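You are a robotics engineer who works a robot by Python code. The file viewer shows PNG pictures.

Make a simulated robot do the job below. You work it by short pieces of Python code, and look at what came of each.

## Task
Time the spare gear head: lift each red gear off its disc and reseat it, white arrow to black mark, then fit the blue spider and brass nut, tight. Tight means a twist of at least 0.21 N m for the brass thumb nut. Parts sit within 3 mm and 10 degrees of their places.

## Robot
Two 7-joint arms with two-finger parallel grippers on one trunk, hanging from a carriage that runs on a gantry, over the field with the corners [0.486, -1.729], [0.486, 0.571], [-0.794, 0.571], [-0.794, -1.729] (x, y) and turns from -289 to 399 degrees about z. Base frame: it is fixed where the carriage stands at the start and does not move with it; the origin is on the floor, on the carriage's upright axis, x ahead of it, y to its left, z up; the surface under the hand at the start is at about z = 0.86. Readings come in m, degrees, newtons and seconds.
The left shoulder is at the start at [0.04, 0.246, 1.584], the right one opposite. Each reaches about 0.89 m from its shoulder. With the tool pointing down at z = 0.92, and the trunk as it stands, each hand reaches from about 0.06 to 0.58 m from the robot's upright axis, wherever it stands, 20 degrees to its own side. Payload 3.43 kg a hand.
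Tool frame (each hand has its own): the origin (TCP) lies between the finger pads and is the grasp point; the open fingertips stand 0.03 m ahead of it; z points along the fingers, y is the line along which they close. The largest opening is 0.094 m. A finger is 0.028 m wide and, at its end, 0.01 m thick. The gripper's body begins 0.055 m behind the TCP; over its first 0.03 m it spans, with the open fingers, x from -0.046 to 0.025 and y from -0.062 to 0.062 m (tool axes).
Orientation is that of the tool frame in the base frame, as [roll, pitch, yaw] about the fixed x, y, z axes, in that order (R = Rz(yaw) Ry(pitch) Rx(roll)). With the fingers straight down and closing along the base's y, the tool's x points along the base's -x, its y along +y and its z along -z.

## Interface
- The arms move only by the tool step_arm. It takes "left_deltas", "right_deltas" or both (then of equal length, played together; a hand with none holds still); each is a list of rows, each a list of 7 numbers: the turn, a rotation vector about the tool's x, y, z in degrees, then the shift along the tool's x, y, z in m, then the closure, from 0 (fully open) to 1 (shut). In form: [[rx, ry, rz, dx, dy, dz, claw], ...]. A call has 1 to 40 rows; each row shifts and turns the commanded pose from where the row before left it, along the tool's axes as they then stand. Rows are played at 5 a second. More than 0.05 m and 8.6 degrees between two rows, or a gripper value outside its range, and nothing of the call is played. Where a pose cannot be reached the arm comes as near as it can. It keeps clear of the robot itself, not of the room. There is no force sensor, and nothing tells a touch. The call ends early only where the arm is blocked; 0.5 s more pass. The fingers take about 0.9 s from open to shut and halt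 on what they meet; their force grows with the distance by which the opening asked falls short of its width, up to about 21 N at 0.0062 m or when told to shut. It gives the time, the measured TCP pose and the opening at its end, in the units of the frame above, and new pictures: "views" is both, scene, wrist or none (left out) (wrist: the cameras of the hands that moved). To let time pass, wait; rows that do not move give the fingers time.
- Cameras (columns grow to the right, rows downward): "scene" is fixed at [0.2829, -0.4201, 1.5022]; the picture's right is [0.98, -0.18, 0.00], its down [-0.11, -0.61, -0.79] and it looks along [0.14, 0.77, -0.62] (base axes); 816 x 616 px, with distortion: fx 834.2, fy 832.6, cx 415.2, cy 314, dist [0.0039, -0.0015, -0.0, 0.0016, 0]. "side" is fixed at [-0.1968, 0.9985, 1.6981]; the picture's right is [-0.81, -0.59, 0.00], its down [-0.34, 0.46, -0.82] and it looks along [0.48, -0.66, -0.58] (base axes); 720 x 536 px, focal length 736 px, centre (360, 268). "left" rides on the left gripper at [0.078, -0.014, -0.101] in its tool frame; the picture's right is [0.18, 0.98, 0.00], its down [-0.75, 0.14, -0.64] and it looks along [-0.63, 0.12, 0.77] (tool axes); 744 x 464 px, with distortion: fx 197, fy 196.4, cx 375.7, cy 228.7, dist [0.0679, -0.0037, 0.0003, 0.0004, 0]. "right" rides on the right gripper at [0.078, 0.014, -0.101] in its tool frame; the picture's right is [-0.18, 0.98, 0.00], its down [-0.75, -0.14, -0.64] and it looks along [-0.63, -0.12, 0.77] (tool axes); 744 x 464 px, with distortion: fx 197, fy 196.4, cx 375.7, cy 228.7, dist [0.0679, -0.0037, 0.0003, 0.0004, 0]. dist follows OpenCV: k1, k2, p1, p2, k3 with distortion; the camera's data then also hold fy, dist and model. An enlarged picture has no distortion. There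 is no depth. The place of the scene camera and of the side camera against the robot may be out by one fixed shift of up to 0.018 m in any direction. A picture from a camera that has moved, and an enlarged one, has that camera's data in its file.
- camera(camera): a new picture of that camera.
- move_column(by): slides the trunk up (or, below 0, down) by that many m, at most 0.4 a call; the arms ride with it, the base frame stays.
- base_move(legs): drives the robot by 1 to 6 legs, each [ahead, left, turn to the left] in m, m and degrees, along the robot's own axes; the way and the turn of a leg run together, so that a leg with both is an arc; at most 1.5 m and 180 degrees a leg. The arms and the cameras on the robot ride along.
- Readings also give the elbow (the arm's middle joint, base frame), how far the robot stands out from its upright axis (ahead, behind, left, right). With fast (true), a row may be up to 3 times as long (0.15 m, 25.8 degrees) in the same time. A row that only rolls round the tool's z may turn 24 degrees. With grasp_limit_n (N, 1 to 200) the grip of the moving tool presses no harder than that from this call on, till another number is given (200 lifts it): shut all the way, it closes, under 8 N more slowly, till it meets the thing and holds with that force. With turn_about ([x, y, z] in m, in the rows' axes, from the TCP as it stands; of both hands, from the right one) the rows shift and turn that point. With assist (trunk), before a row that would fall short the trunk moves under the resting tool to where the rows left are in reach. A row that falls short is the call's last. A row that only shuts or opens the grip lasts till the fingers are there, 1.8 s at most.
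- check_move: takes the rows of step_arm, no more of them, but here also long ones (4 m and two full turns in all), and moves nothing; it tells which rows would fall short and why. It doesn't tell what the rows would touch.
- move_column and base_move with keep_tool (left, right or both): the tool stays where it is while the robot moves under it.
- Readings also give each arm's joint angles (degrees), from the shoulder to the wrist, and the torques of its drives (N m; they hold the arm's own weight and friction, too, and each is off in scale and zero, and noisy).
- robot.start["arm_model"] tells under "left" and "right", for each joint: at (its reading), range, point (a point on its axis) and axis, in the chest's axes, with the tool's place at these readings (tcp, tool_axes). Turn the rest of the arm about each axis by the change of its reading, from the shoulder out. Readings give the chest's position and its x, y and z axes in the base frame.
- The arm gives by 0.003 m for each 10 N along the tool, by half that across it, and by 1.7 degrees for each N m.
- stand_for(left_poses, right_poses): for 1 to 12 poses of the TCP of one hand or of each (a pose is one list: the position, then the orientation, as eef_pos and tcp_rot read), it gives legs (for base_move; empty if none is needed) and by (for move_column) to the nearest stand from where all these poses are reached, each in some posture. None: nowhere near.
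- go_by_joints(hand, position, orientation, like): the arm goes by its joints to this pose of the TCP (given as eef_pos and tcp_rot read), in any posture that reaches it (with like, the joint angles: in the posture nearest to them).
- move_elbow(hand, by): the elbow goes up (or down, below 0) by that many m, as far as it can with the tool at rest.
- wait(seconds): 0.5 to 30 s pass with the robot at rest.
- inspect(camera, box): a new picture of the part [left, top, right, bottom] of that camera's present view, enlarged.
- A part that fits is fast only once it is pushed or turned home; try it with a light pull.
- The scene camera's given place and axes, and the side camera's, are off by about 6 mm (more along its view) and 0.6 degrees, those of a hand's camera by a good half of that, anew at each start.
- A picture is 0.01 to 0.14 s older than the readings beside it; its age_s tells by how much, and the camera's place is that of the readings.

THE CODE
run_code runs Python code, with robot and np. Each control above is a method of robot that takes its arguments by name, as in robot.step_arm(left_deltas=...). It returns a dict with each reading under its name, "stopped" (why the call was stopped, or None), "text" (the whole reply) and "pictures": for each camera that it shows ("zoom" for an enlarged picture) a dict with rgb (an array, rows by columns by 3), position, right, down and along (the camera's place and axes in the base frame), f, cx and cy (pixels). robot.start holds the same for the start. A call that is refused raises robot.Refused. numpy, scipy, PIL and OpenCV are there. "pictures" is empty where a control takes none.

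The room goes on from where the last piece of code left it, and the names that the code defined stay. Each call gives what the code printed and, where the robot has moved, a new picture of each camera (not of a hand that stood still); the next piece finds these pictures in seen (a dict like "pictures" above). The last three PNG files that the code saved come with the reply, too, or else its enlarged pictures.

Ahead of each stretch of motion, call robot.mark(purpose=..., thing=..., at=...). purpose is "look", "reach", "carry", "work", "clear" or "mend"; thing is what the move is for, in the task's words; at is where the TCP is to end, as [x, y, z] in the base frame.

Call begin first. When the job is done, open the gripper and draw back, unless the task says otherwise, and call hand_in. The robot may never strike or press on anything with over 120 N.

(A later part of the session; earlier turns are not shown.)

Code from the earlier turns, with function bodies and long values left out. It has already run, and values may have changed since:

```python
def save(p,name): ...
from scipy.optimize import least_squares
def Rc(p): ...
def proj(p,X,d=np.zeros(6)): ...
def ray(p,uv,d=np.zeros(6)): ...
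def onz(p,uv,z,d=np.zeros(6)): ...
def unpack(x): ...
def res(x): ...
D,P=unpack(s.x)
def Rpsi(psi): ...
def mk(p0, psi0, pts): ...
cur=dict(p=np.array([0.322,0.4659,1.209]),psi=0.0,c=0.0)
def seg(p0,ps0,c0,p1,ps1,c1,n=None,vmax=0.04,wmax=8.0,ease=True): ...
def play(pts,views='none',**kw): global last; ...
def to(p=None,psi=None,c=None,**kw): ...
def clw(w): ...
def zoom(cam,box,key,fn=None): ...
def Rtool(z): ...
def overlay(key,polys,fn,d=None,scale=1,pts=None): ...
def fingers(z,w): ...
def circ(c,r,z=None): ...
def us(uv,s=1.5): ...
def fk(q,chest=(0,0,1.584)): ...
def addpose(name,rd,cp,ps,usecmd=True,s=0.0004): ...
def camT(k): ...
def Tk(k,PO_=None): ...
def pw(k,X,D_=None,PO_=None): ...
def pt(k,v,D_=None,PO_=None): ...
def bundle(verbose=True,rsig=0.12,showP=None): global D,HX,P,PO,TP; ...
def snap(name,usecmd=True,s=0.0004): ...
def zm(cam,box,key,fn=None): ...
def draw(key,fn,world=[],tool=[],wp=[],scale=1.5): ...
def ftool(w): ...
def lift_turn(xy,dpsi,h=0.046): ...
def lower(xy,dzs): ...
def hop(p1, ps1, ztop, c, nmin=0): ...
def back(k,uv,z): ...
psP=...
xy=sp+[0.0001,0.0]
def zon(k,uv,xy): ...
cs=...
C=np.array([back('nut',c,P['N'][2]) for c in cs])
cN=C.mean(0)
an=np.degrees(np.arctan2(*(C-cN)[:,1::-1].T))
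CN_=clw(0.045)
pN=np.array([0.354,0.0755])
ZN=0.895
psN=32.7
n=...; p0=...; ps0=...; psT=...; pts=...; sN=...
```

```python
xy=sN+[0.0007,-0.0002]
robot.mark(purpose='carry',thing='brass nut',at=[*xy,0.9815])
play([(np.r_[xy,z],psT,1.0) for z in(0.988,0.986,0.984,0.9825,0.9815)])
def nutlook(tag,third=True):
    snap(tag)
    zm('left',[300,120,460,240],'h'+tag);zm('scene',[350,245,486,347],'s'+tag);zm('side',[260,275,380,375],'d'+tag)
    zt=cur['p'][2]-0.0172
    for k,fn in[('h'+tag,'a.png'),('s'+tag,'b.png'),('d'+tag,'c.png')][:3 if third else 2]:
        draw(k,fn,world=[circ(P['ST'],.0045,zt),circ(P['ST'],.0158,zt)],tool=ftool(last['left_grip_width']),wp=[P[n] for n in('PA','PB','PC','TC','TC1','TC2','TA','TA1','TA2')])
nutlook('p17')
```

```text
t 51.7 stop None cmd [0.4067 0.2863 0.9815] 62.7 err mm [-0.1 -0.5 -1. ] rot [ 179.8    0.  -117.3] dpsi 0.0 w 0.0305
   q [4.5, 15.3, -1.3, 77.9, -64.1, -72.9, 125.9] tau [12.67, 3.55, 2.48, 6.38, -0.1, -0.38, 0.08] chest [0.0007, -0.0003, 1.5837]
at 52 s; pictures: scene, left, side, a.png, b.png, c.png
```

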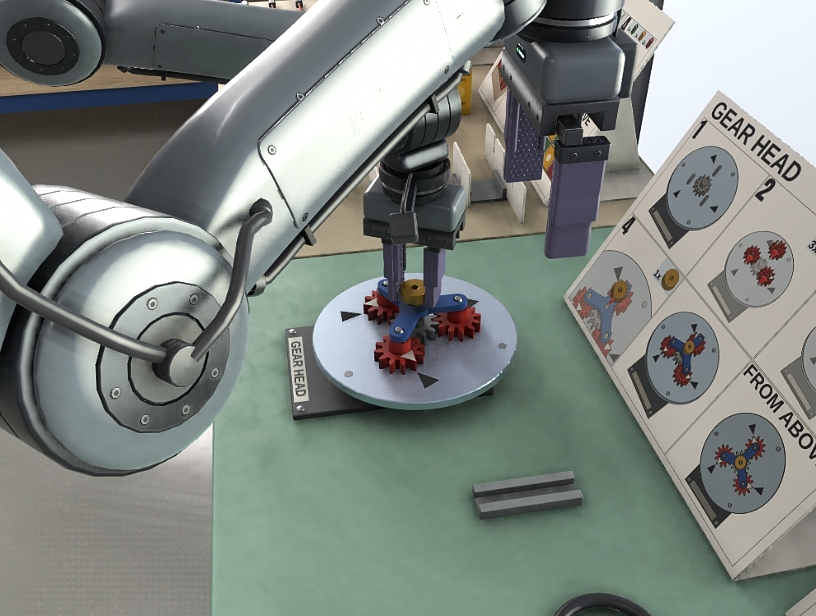

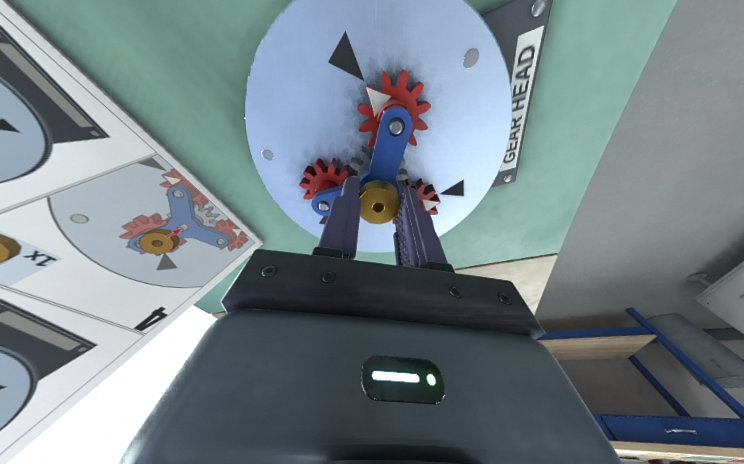

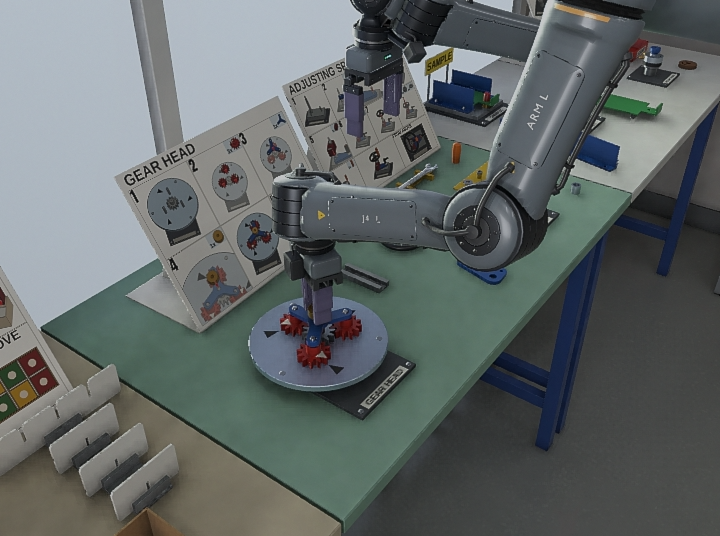

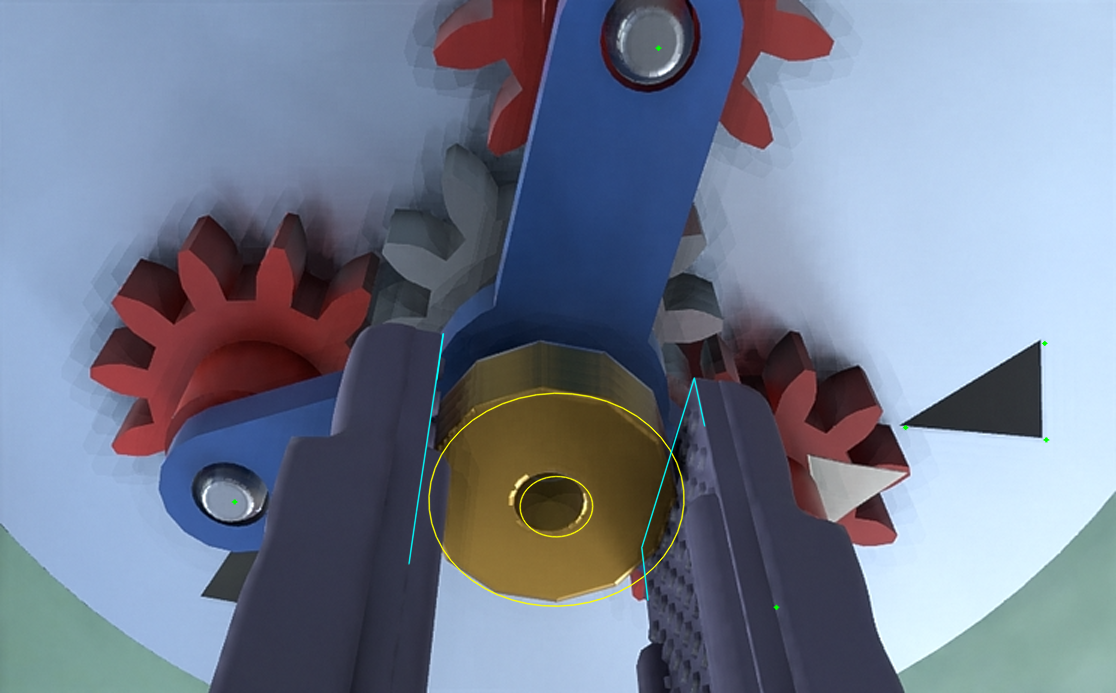

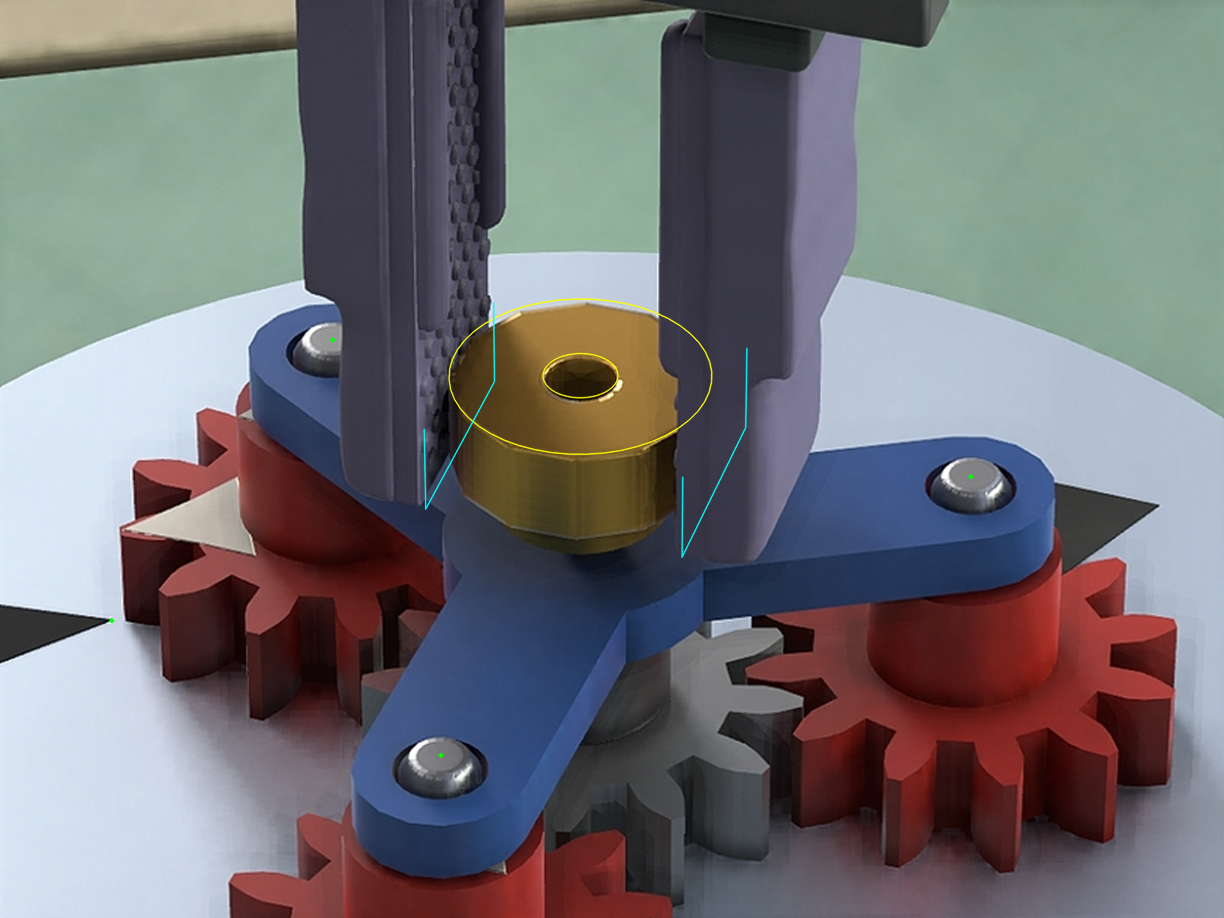

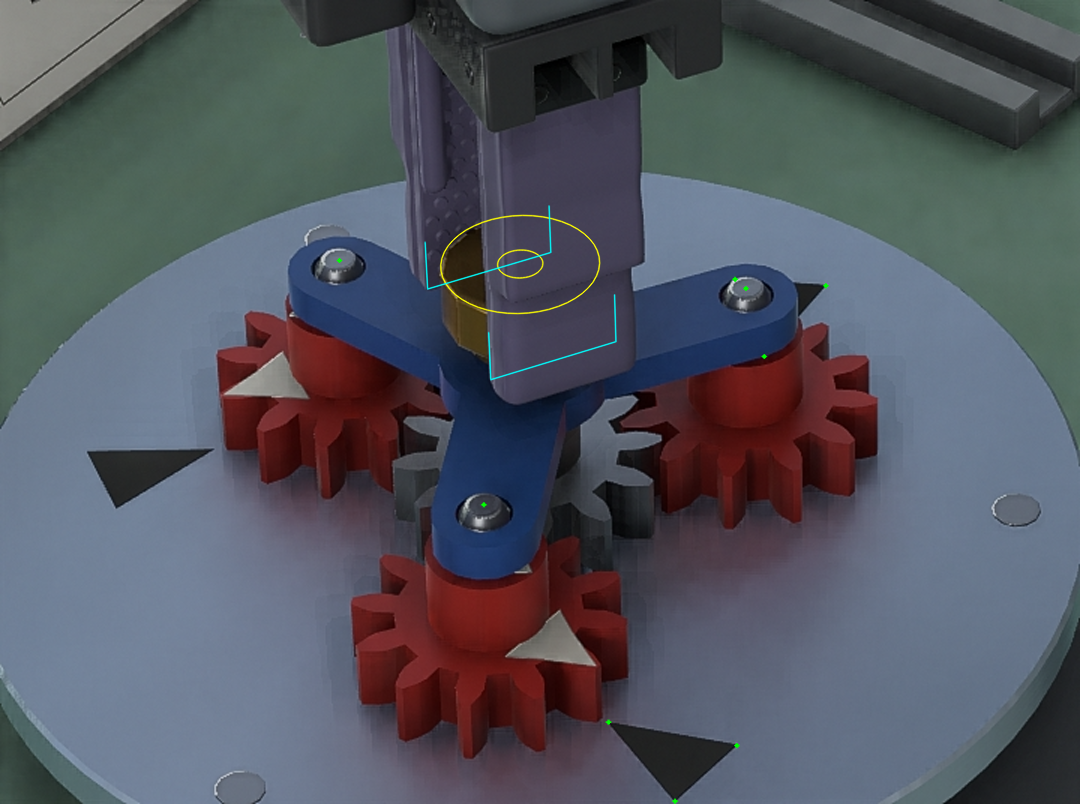

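```python
xy=sN+[0.0003,-0.0001]
robot.mark(purpose='work',thing='brass nut',at=[*xy,0.9785])
play([(np.r_[xy,z],psT,1.0) for z in(0.980,0.9785)])
nutlook('p18',False)
```

```text
t 52.4 stop None cmd [0.4063 0.2864 0.9785] 62.7 err mm [ 0.4 -0.6  2. ] rot [ 179.8   -0.1 -117.3] dpsi 0.0 w 0.0304
   q [4.6, 15.3, -1.3, 77.8, -64.1, -73.0, 125.8] tau [11.47, 3.6, 2.46, 4.51, 0.29, -0.13, -0.01] chest [0.0006, -0.0002, 1.5839]
at 52 s; pictures: scene, side, a.png, b.png
```

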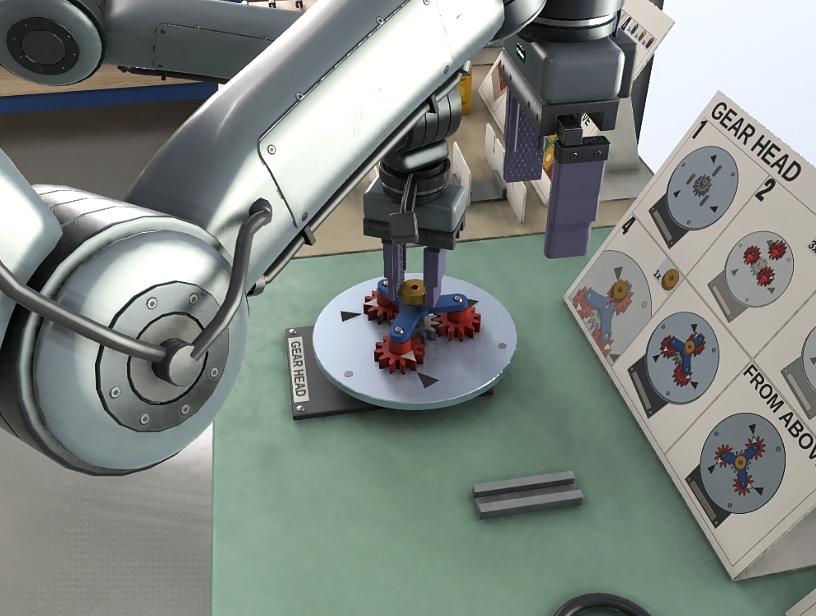

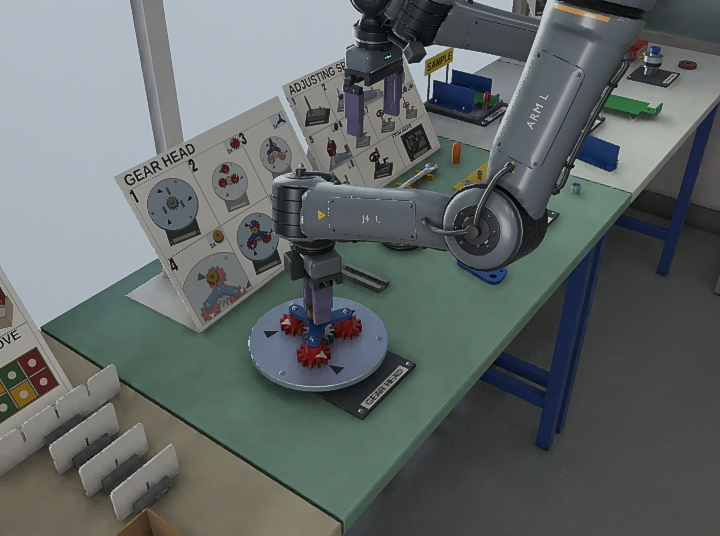

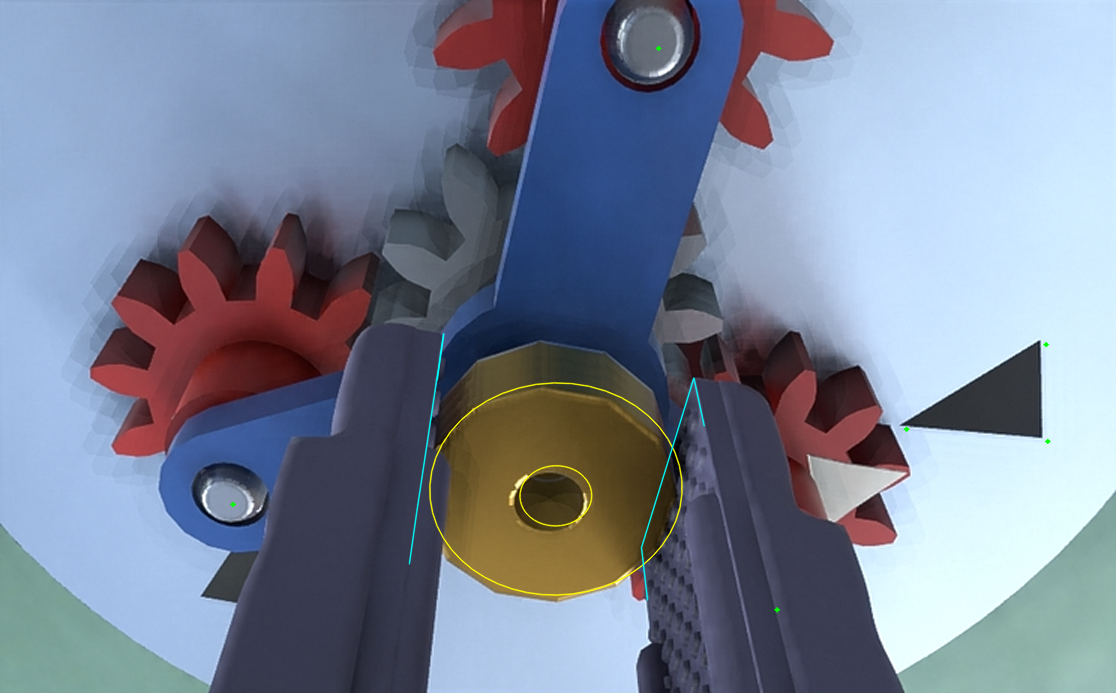

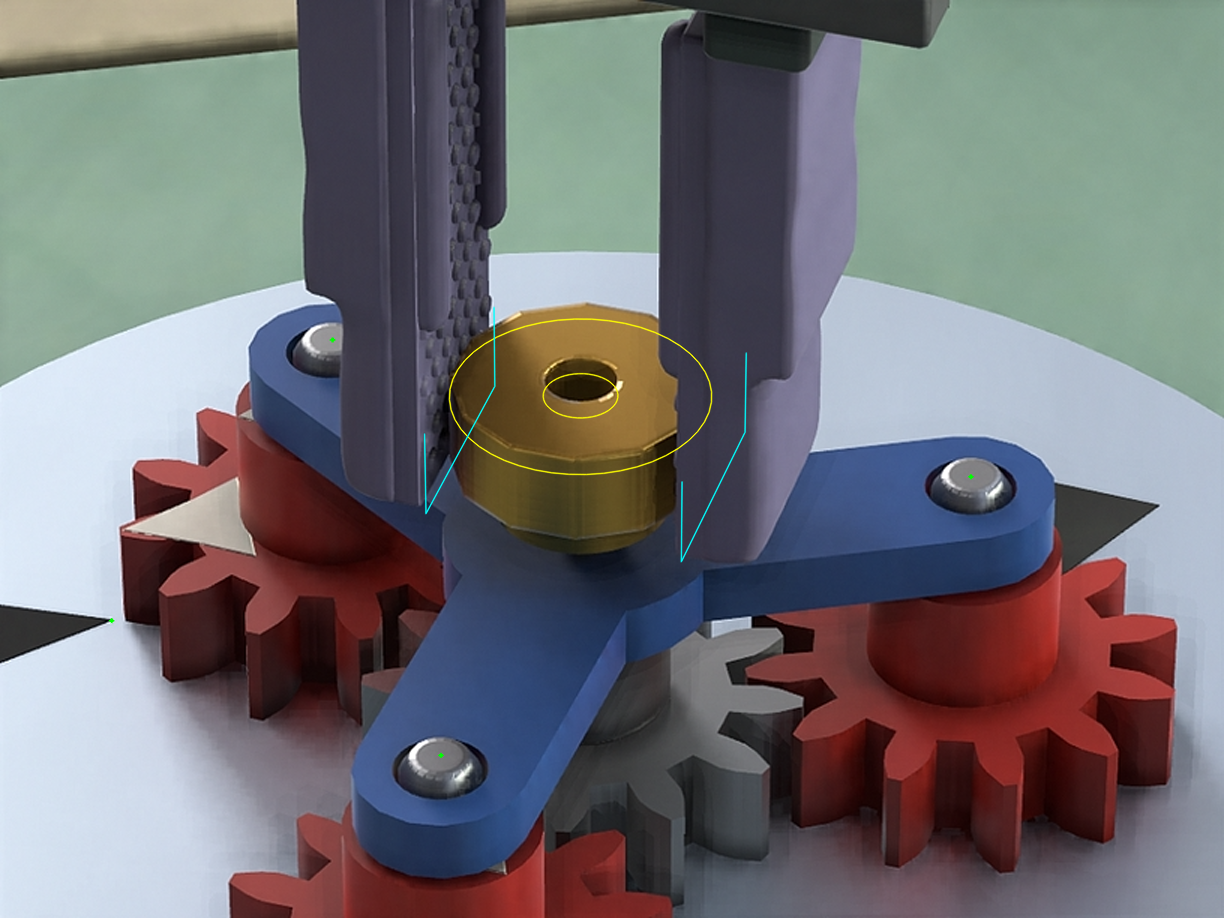

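```python
print([l for l in last['text'].split('\n') if 'allow' in l])
def spin(dpsi,dz=0.0,c=None,wmax=22):
    ps=cur['psi'];p=cur['p'].copy();c=cur['c'] if c is None else c
    n=int(np.ceil(abs(dpsi)/wmax))+1
    w=np.ones(n); w[0]=w[-1]=0.5; s=np.cumsum(w)/w.sum()
    return [(p+[0,0,dz*t],ps+dpsi*t,c) for t in s]
for d in(-300,-330,-360):
    print(d,robot.check_move(left_deltas=mk(cur['p'],cur['psi'],spin(d)))['text'])
robot.mark(purpose='work',thing='brass nut',at=list(cur['p']))
play(spin(-180))
print([l for l in last['text'].split('\n') if 'allow' in l])
nutlook('p19',False)
```

```text
["left joints allow a turn about the tool's z of: [360.0, -170.0]"]
-300 every row is in reach
-330 every row is in reach
-360 every row is in reach
t 54.8 stop None cmd [0.4063 0.2864 0.9785] -117.3 err mm [-0.4 -0.7  2.2] rot [-179.9    0.    63. ] dpsi 0.3 w 0.0304
   q [27.0, 39.9, -54.3, 77.8, -64.3, -38.8, -13.7] tau [15.1, 5.95, 5.34, 3.17, 0.31, -0.33, 0.0] chest [0.0007, -0.0003, 1.5836]
["left joints allow a turn about the tool's z of: [200.0, -350.0]"]
at 55 s; pictures: scene, left, side, a.png, b.png
```

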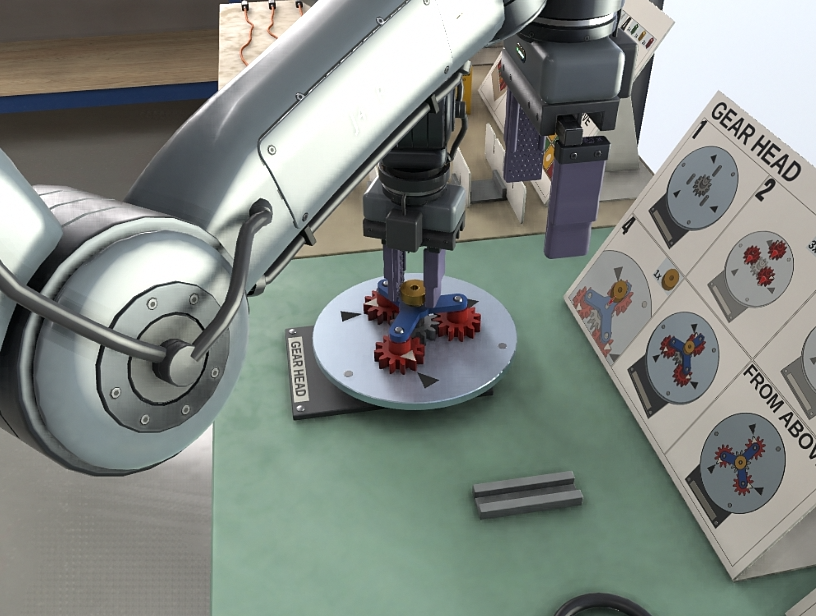

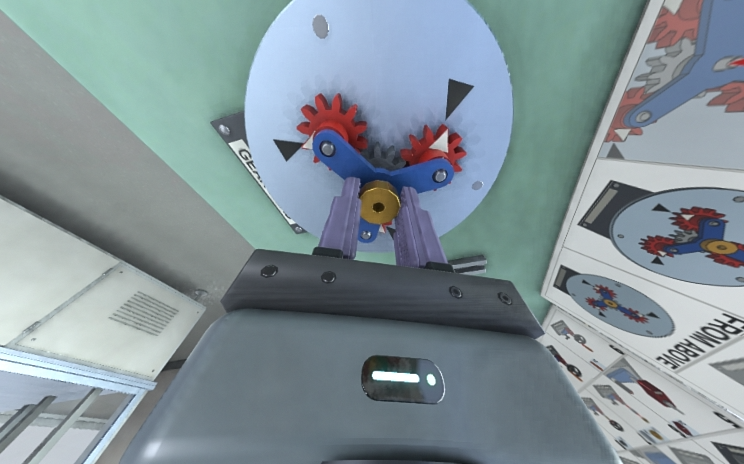

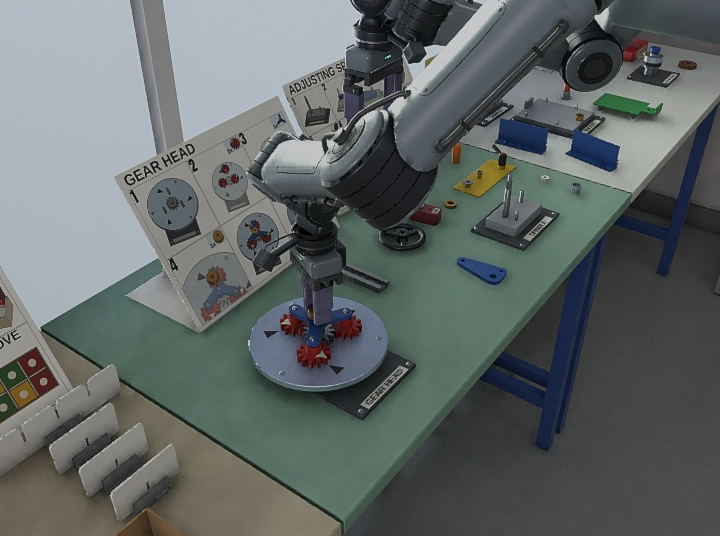

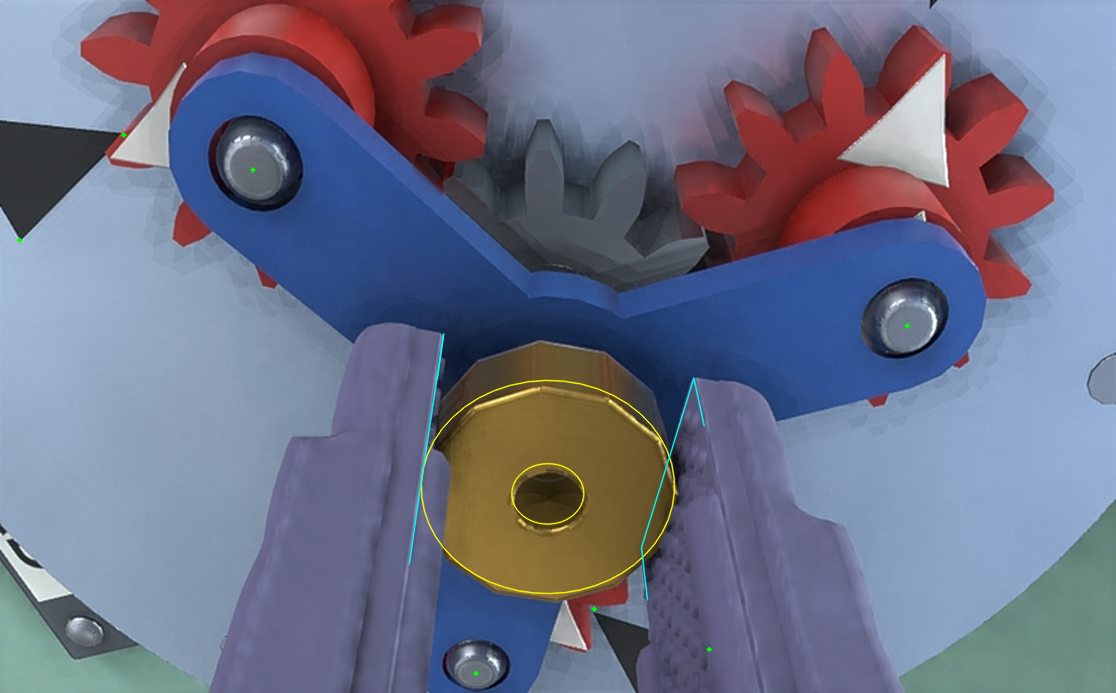

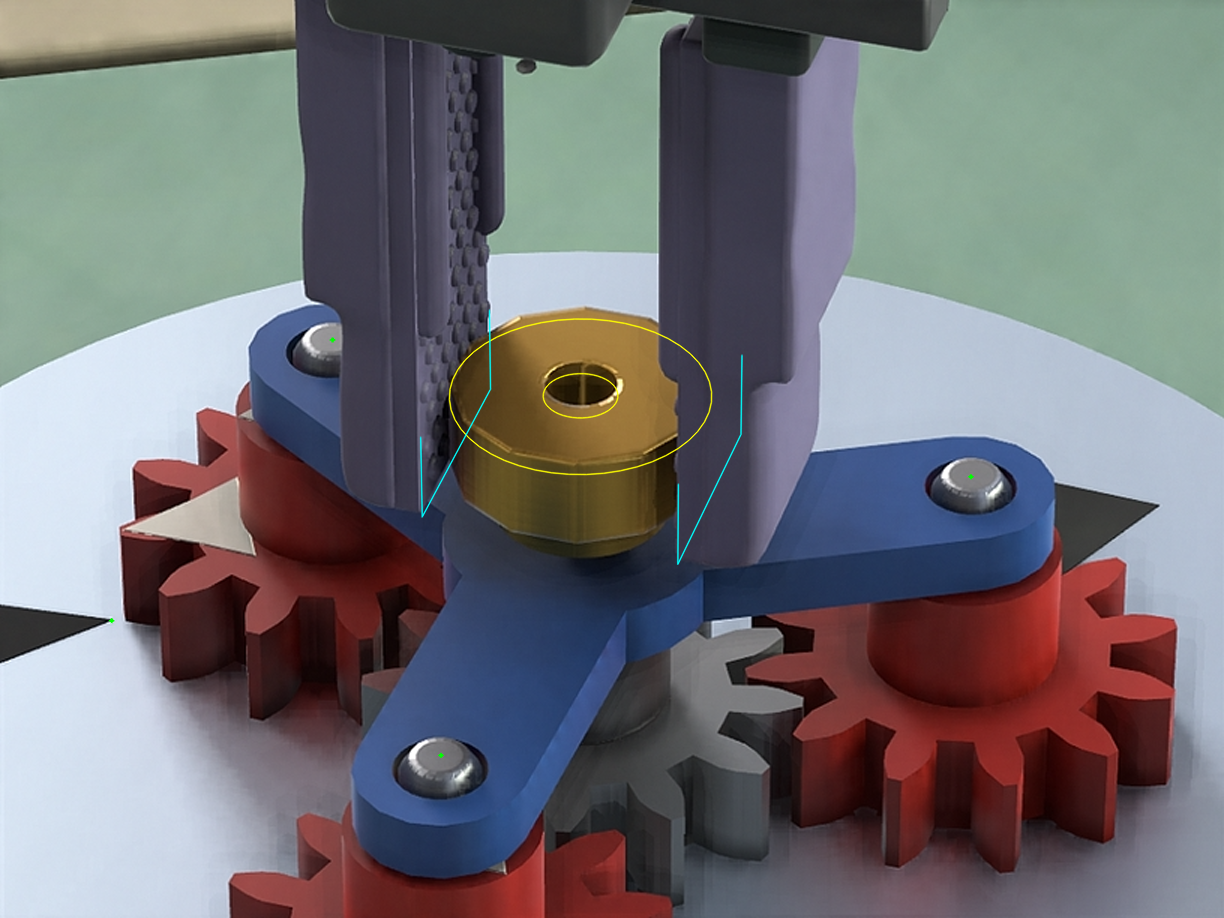

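```python
play(spin(-180))
print([l for l in last['text'].split('\n') if 'allow' in l], last['left_elbow'])
nutlook('p20',False)
```

```text
t 57.4 stop None cmd [0.4063 0.2864 0.9785] -297.3 err mm [-0.5  0.6  1.1] rot [-180.     0.  -117.7] dpsi -0.4 w 0.0304
   q [55.8, 42.7, -103.0, 81.2, -49.6, -18.8, -173.2] tau [17.42, 3.55, 5.24, 1.35, -0.33, 0.0, -0.02] chest [0.0009, -0.0002, 1.5837]
["left joints allow a turn about the tool's z of: [20.0, -360.0]"] [0.2585, 0.456, 1.4256]
at 57 s; pictures: scene, left, side, a.png, b.png
```

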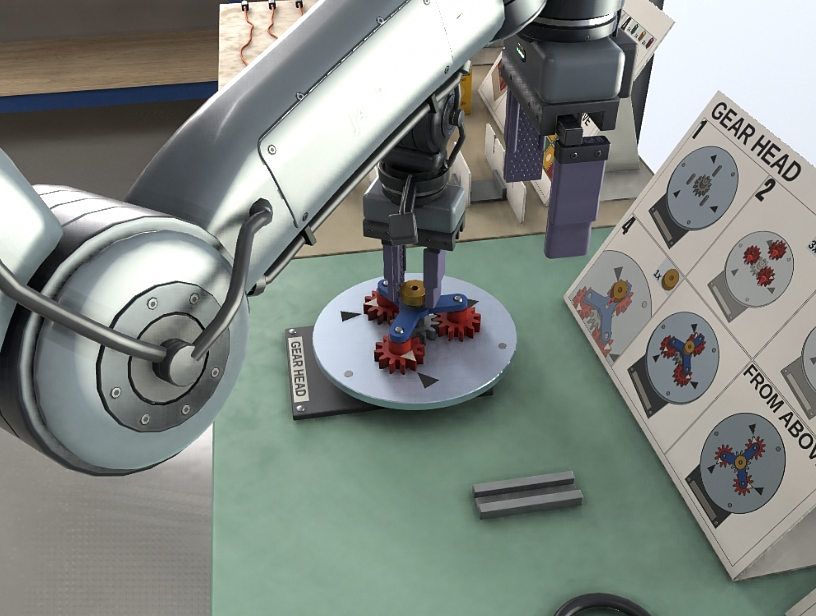

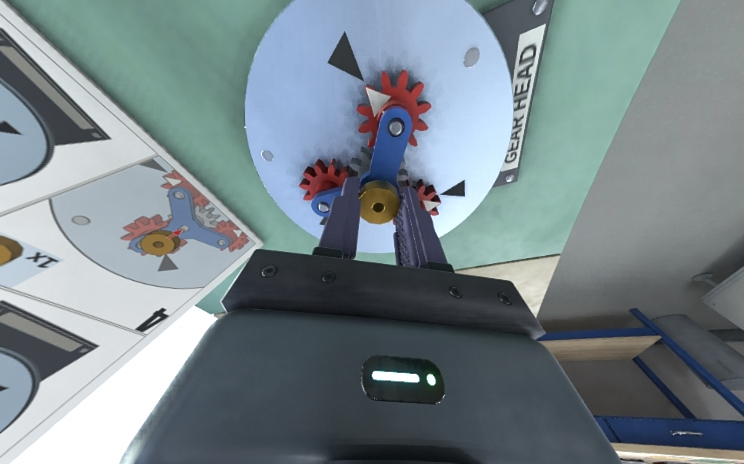

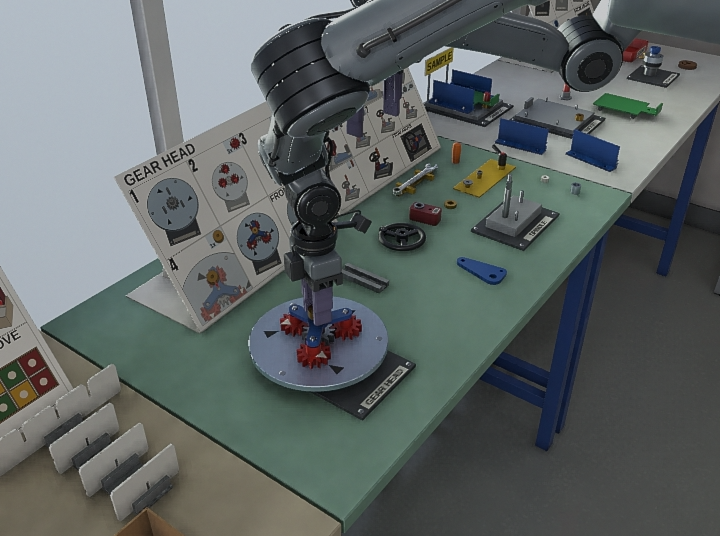

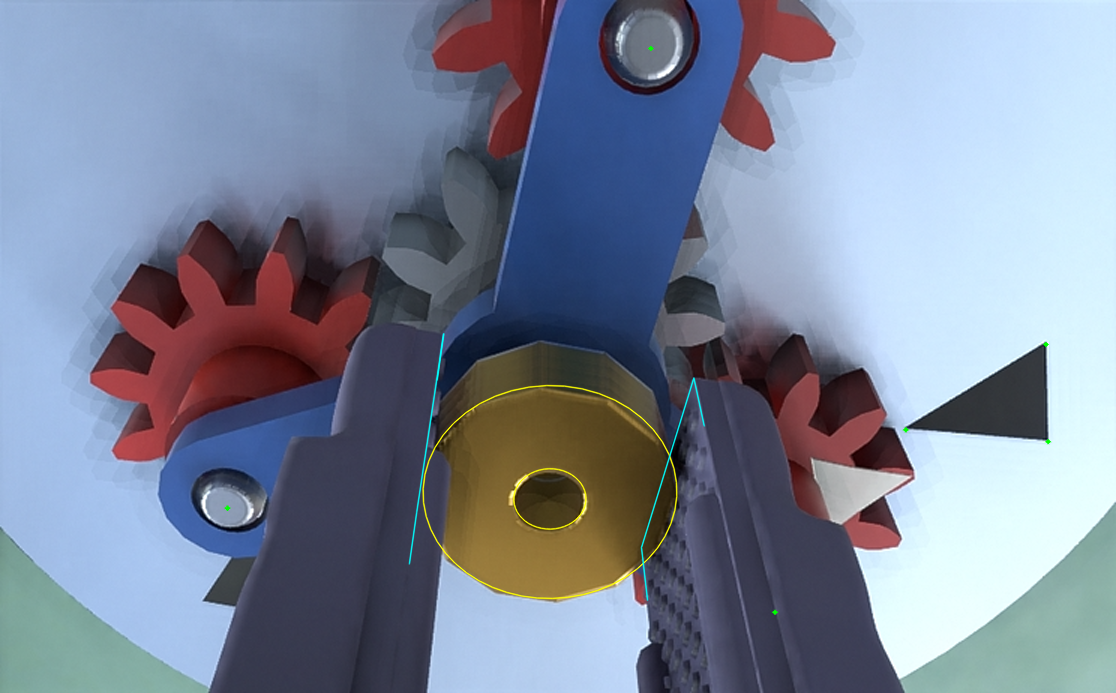

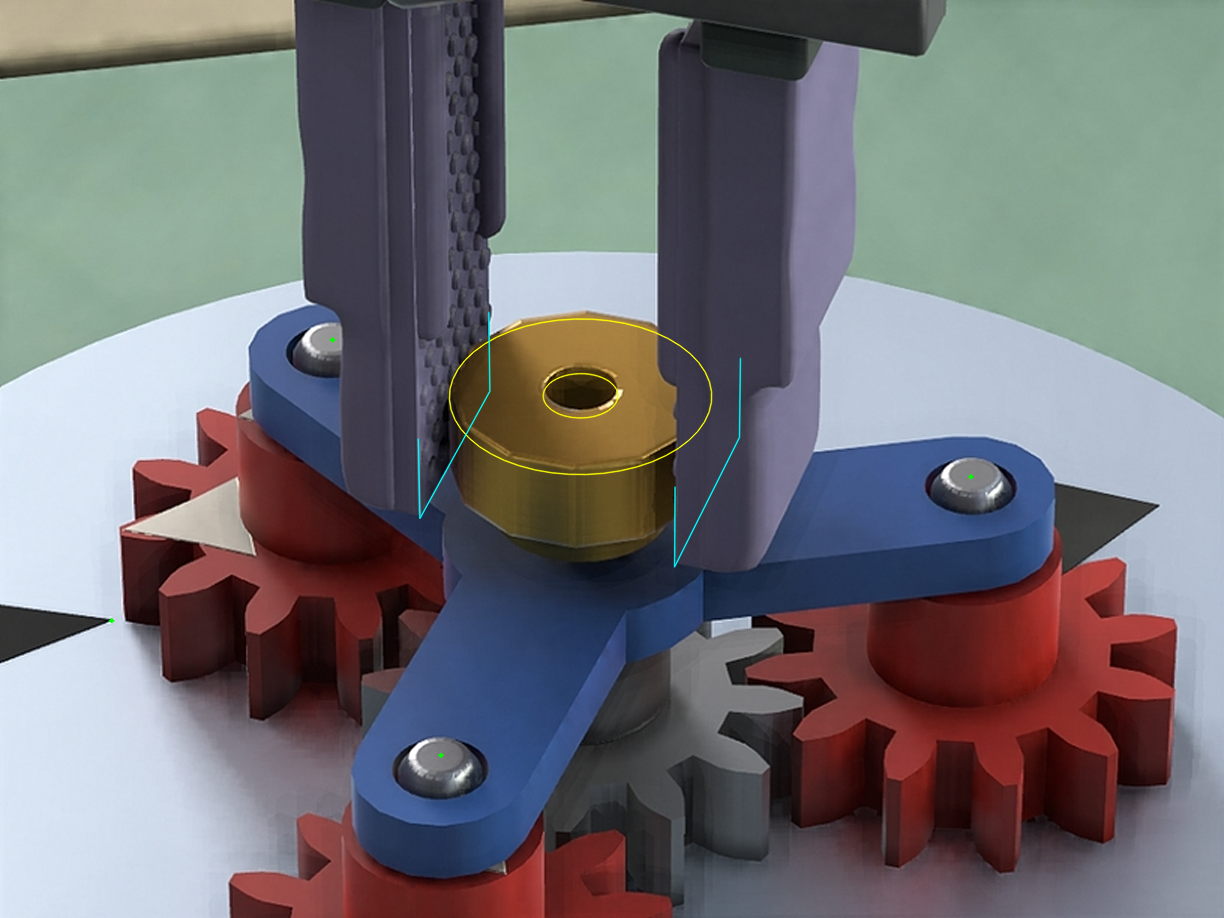

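```python
CW=clw(0.042)
xy=sN+[0.0002,0.0]
def rewind(ps,z):
    play([(cur['p'],cur['psi'],CW)])
    pts=spin(ps-cur['psi'],0,CW,wmax=23.5); p0=cur['p'].copy(); p1=np.r_[xy,z]
    pts=[(p0+(p1-p0)*(i+1)/len(pts),a,c) for i,(p,a,c) in enumerate(pts)]
    play(pts)
    play([(cur['p'],cur['psi'],1.0)])
z=0.9795
for k in range(2):
    robot.mark(purpose='work',thing='brass nut',at=[*xy,z-0.00115])
    rewind(62.7,z)
    assert 0.028<last['left_grip_width']<0.033
    play(spin(-330,-0.00115)); z-=0.00115
    if abs(last['left_joint torques'][6])>0.15: break
nutlook('p21',False)
```

```text
t 58.2 stop None cmd [0.4063 0.2864 0.9785] -297.3 err mm [ 0.3  0.2 -1. ] rot [-179.9    0.  -117.3] dpsi 0.0 w 0.0414
   q [55.7, 42.6, -102.9, 81.0, -49.5, -18.8, -172.9] tau [17.82, 3.62, 6.32, 1.85, -0.02, -0.23, 0.1] chest [0.0007, -0.0003, 1.5837]
t 62.0 stop None cmd [0.4062 0.2865 0.9795] 62.7 err mm [-0.6 -0.2 -0.4] rot [ 179.8    0.  -116.9] dpsi 0.4 w 0.0414
   q [7.5, 21.5, -10.3, 76.7, -68.8, -66.0, 138.0] tau [13.28, 4.2, 3.3, 7.51, -0.04, -0.22, 0.06] chest [0.0005, -0.0003, 1.5832]
t 63.1 stop None cmd [0.4062 0.2865 0.9795] 62.7 err mm [-0.2 -0.6 -0.3] rot [ 179.9   -0.1 -117.2] dpsi 0.1 w 0.0305
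   q [7.6, 21.5, -10.4, 76.7, -68.7, -65.9, 137.8] tau [13.76, 4.23, 3.3, 7.08, -0.09, -0.2, 0.03] chest [0.0005, -0.0003, 1.5832]
t 66.7 stop None cmd [0.4062 0.2865 0.9784] -267.3 err mm [-0.1 -0.1 -0.6] rot [179.9   0.  -87. ] dpsi 0.3 w 0.0305
   q [51.6, 43.3, -95.7, 80.6, -52.4, -21.4, -145.7] tau [18.0, 3.65, 5.72, 1.8, -0.36, -0.12, -0.03] chest [0.0006, -0.0003, 1.5831]
t 67.5 stop None cmd [0.4062 0.2865 0.9784] -267.3 err mm [-0.2  0.  -0.6] rot [180.    0.1 -87.2] dpsi 0.1 w 0.0416
   q [51.5, 43.3, -95.7, 80.6, -52.4, -21.4, -145.7] tau [17.66, 3.98, 6.56, 1.83, -0.08, -0.15, 0.07] chest [0.0005, -0.0003, 1.5832]
t 71.1 stop None cmd [0.4062 0.2865 0.9784] 62.7 err mm [-1.1 -1.3 -0.3] rot [ 179.9    0.2 -117.1] dpsi 0.2 w 0.0416
   q [7.4, 21.5, -10.7, 76.6, -67.5, -65.8, 137.1] tau [13.22, 3.76, 3.71, 7.55, 0.04, -0.27, 0.03] chest [-0.0008, -0.0009, 1.5825]
t 72.1 stop None cmd [0.4062 0.2865 0.9784] 62.7 err mm [-1.  -1.2 -0.2] rot [ 179.8    0.2 -117. ] dpsi 0.3 w 0.0303
   q [7.4, 21.5, -10.7, 76.6, -67.5, -65.9, 137.1] tau [13.33, 4.2, 3.31, 6.88, -0.12, -0.18, 0.05] chest [-0.0008, -0.0009, 1.5825]
t 75.7 stop None cmd [0.4062 0.2865 0.9772] -267.3 err mm [ 0.5 -1.5 -1.3] rot [-179.9    0.1  -87.5] dpsi -0.2 w 0.0303
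   q [51.9, 43.0, -96.7, 80.3, -51.8, -21.1, -145.8] tau [17.43, 3.3, 5.64, 1.61, -0.57, -0.16, 0.01] chest [-0.0007, -0.0009, 1.5824]
at 76 s; pictures: scene, left, side, a.png, b.png
```

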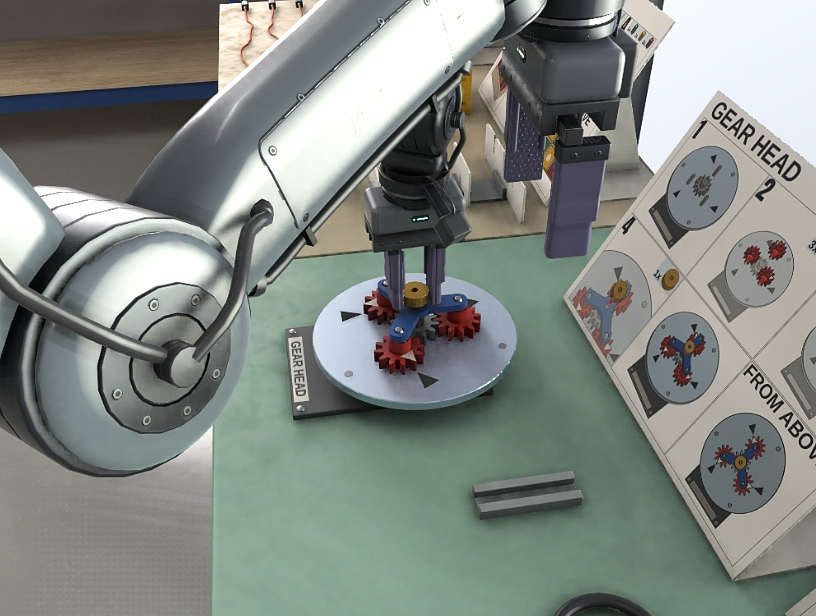

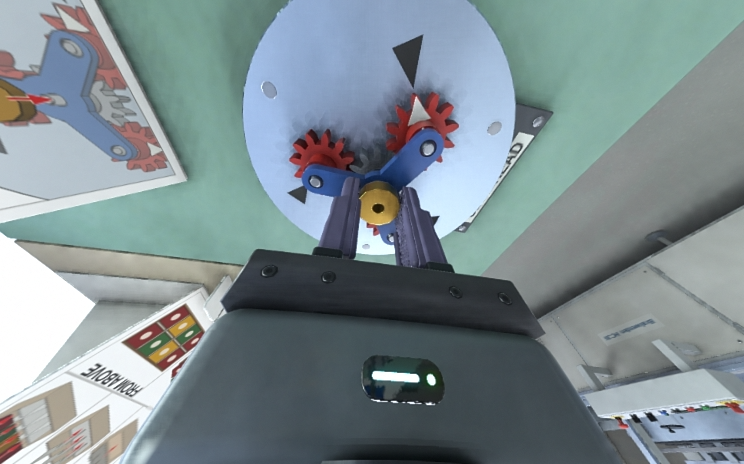

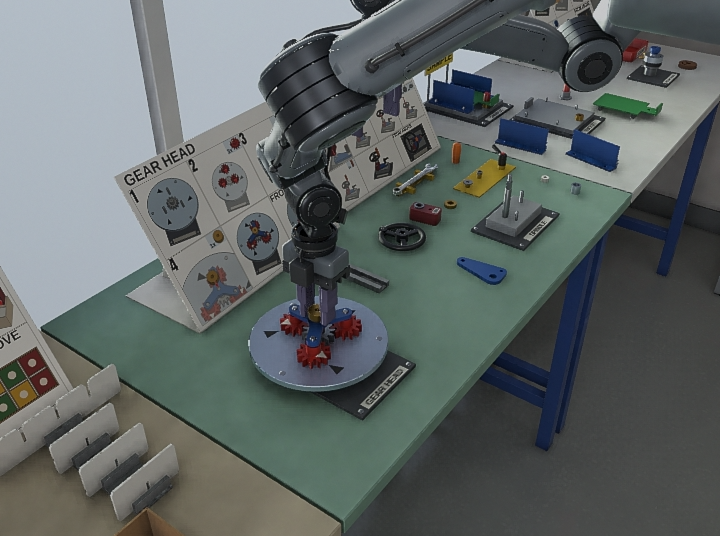

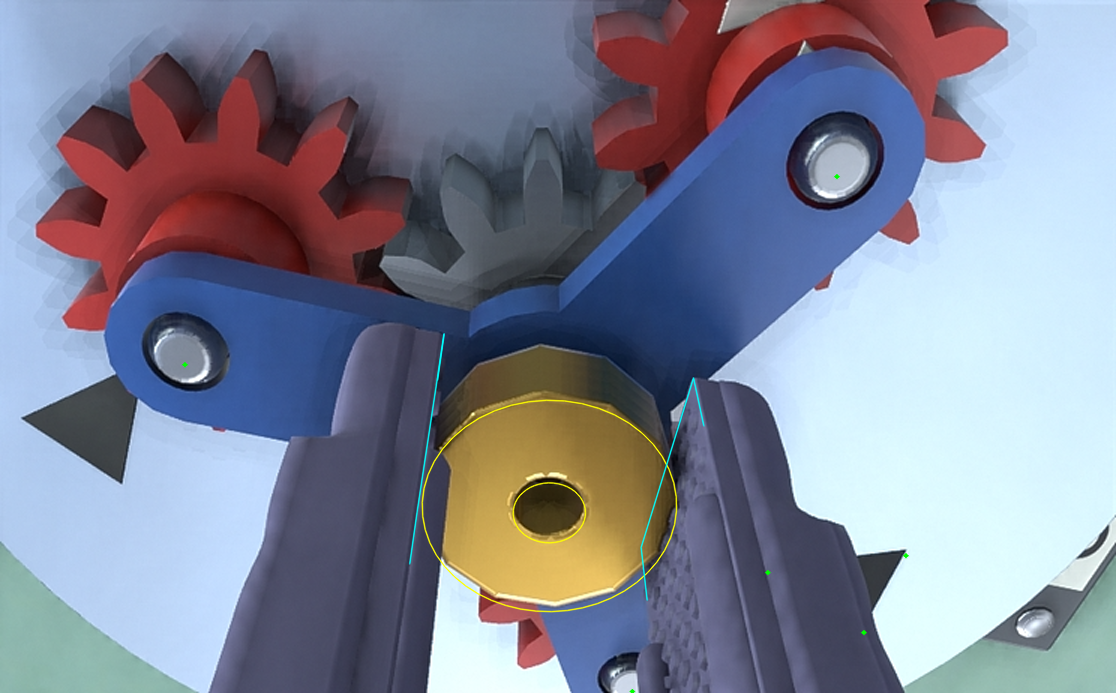

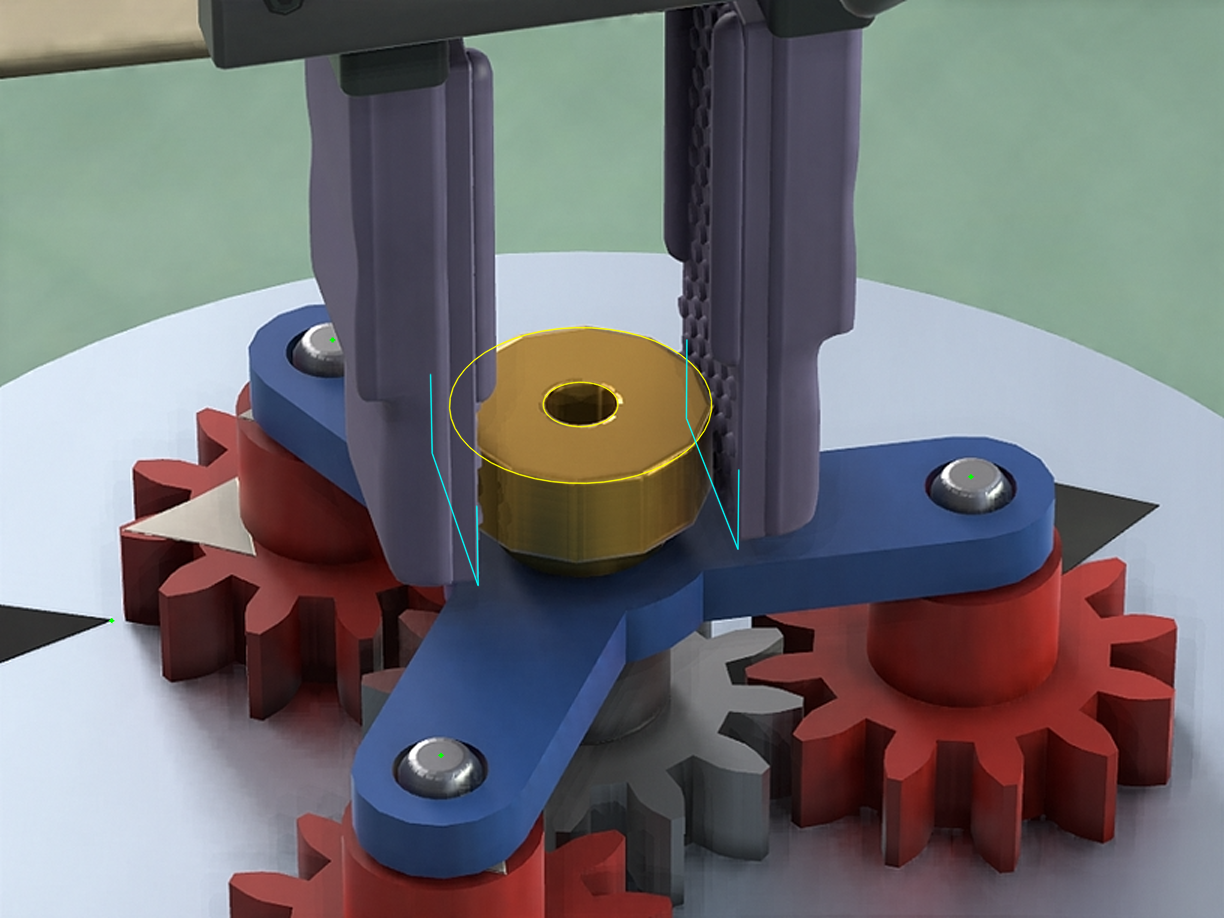

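```python
robot.mark(purpose='work',thing='brass nut',at=[*xy,z-0.00115])
rewind(62.7,z)
assert 0.028<last['left_grip_width']<0.033
play(spin(-330,-0.00115)); z-=0.00115
nutlook('p22',True)
r=robot.camera(camera='side'); print(r['text'])
```

```text
t 76.4 stop None cmd [0.4062 0.2865 0.9772] -267.3 err mm [ 0.2 -1.4 -1.4] rot [-179.9    0.1  -87.6] dpsi -0.3 w 0.0413
   q [51.9, 43.0, -96.7, 80.3, -51.8, -21.1, -145.8] tau [17.57, 4.22, 6.57, 2.05, 0.02, -0.21, 0.06] chest [-0.0008, -0.0009, 1.5825]
t 80.0 stop None cmd [0.4062 0.2865 0.9772] 62.7 err mm [-1.6  0.9 -0.5] rot [ 179.9    0.1 -117. ] dpsi 0.3 w 0.0413
   q [7.3, 21.6, -10.6, 76.6, -67.4, -65.7, 137.0] tau [12.9, 4.06, 3.52, 7.16, -0.02, -0.27, 0.03] chest [-0.0008, -0.0009, 1.5822]
t 81.2 stop None cmd [0.4062 0.2865 0.9772] 62.7 err mm [-1.3  0.5 -1.2] rot [ 180.     0.1 -117.3] dpsi 0.0 w 0.0305
   q [7.3, 21.6, -10.7, 76.6, -67.3, -65.7, 136.8] tau [11.95, 4.55, 3.02, 6.88, -0.39, -0.34, 0.08] chest [-0.0006, -0.0009, 1.5822]
t 84.8 stop None cmd [0.4062 0.2865 0.9761] -267.3 err mm [-0.8 -0.4 -0.8] rot [-180.     0.1  -87.3] dpsi 0.0 w 0.0305
   q [52.8, 42.8, -98.4, 80.2, -51.0, -20.5, -145.0] tau [17.46, 3.97, 6.44, 2.19, -0.1, -0.14, 0.0] chest [-0.0007, -0.0009, 1.5827]
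taken
at 85 s; pictures: scene, side, a.png, b.png, c.png
```

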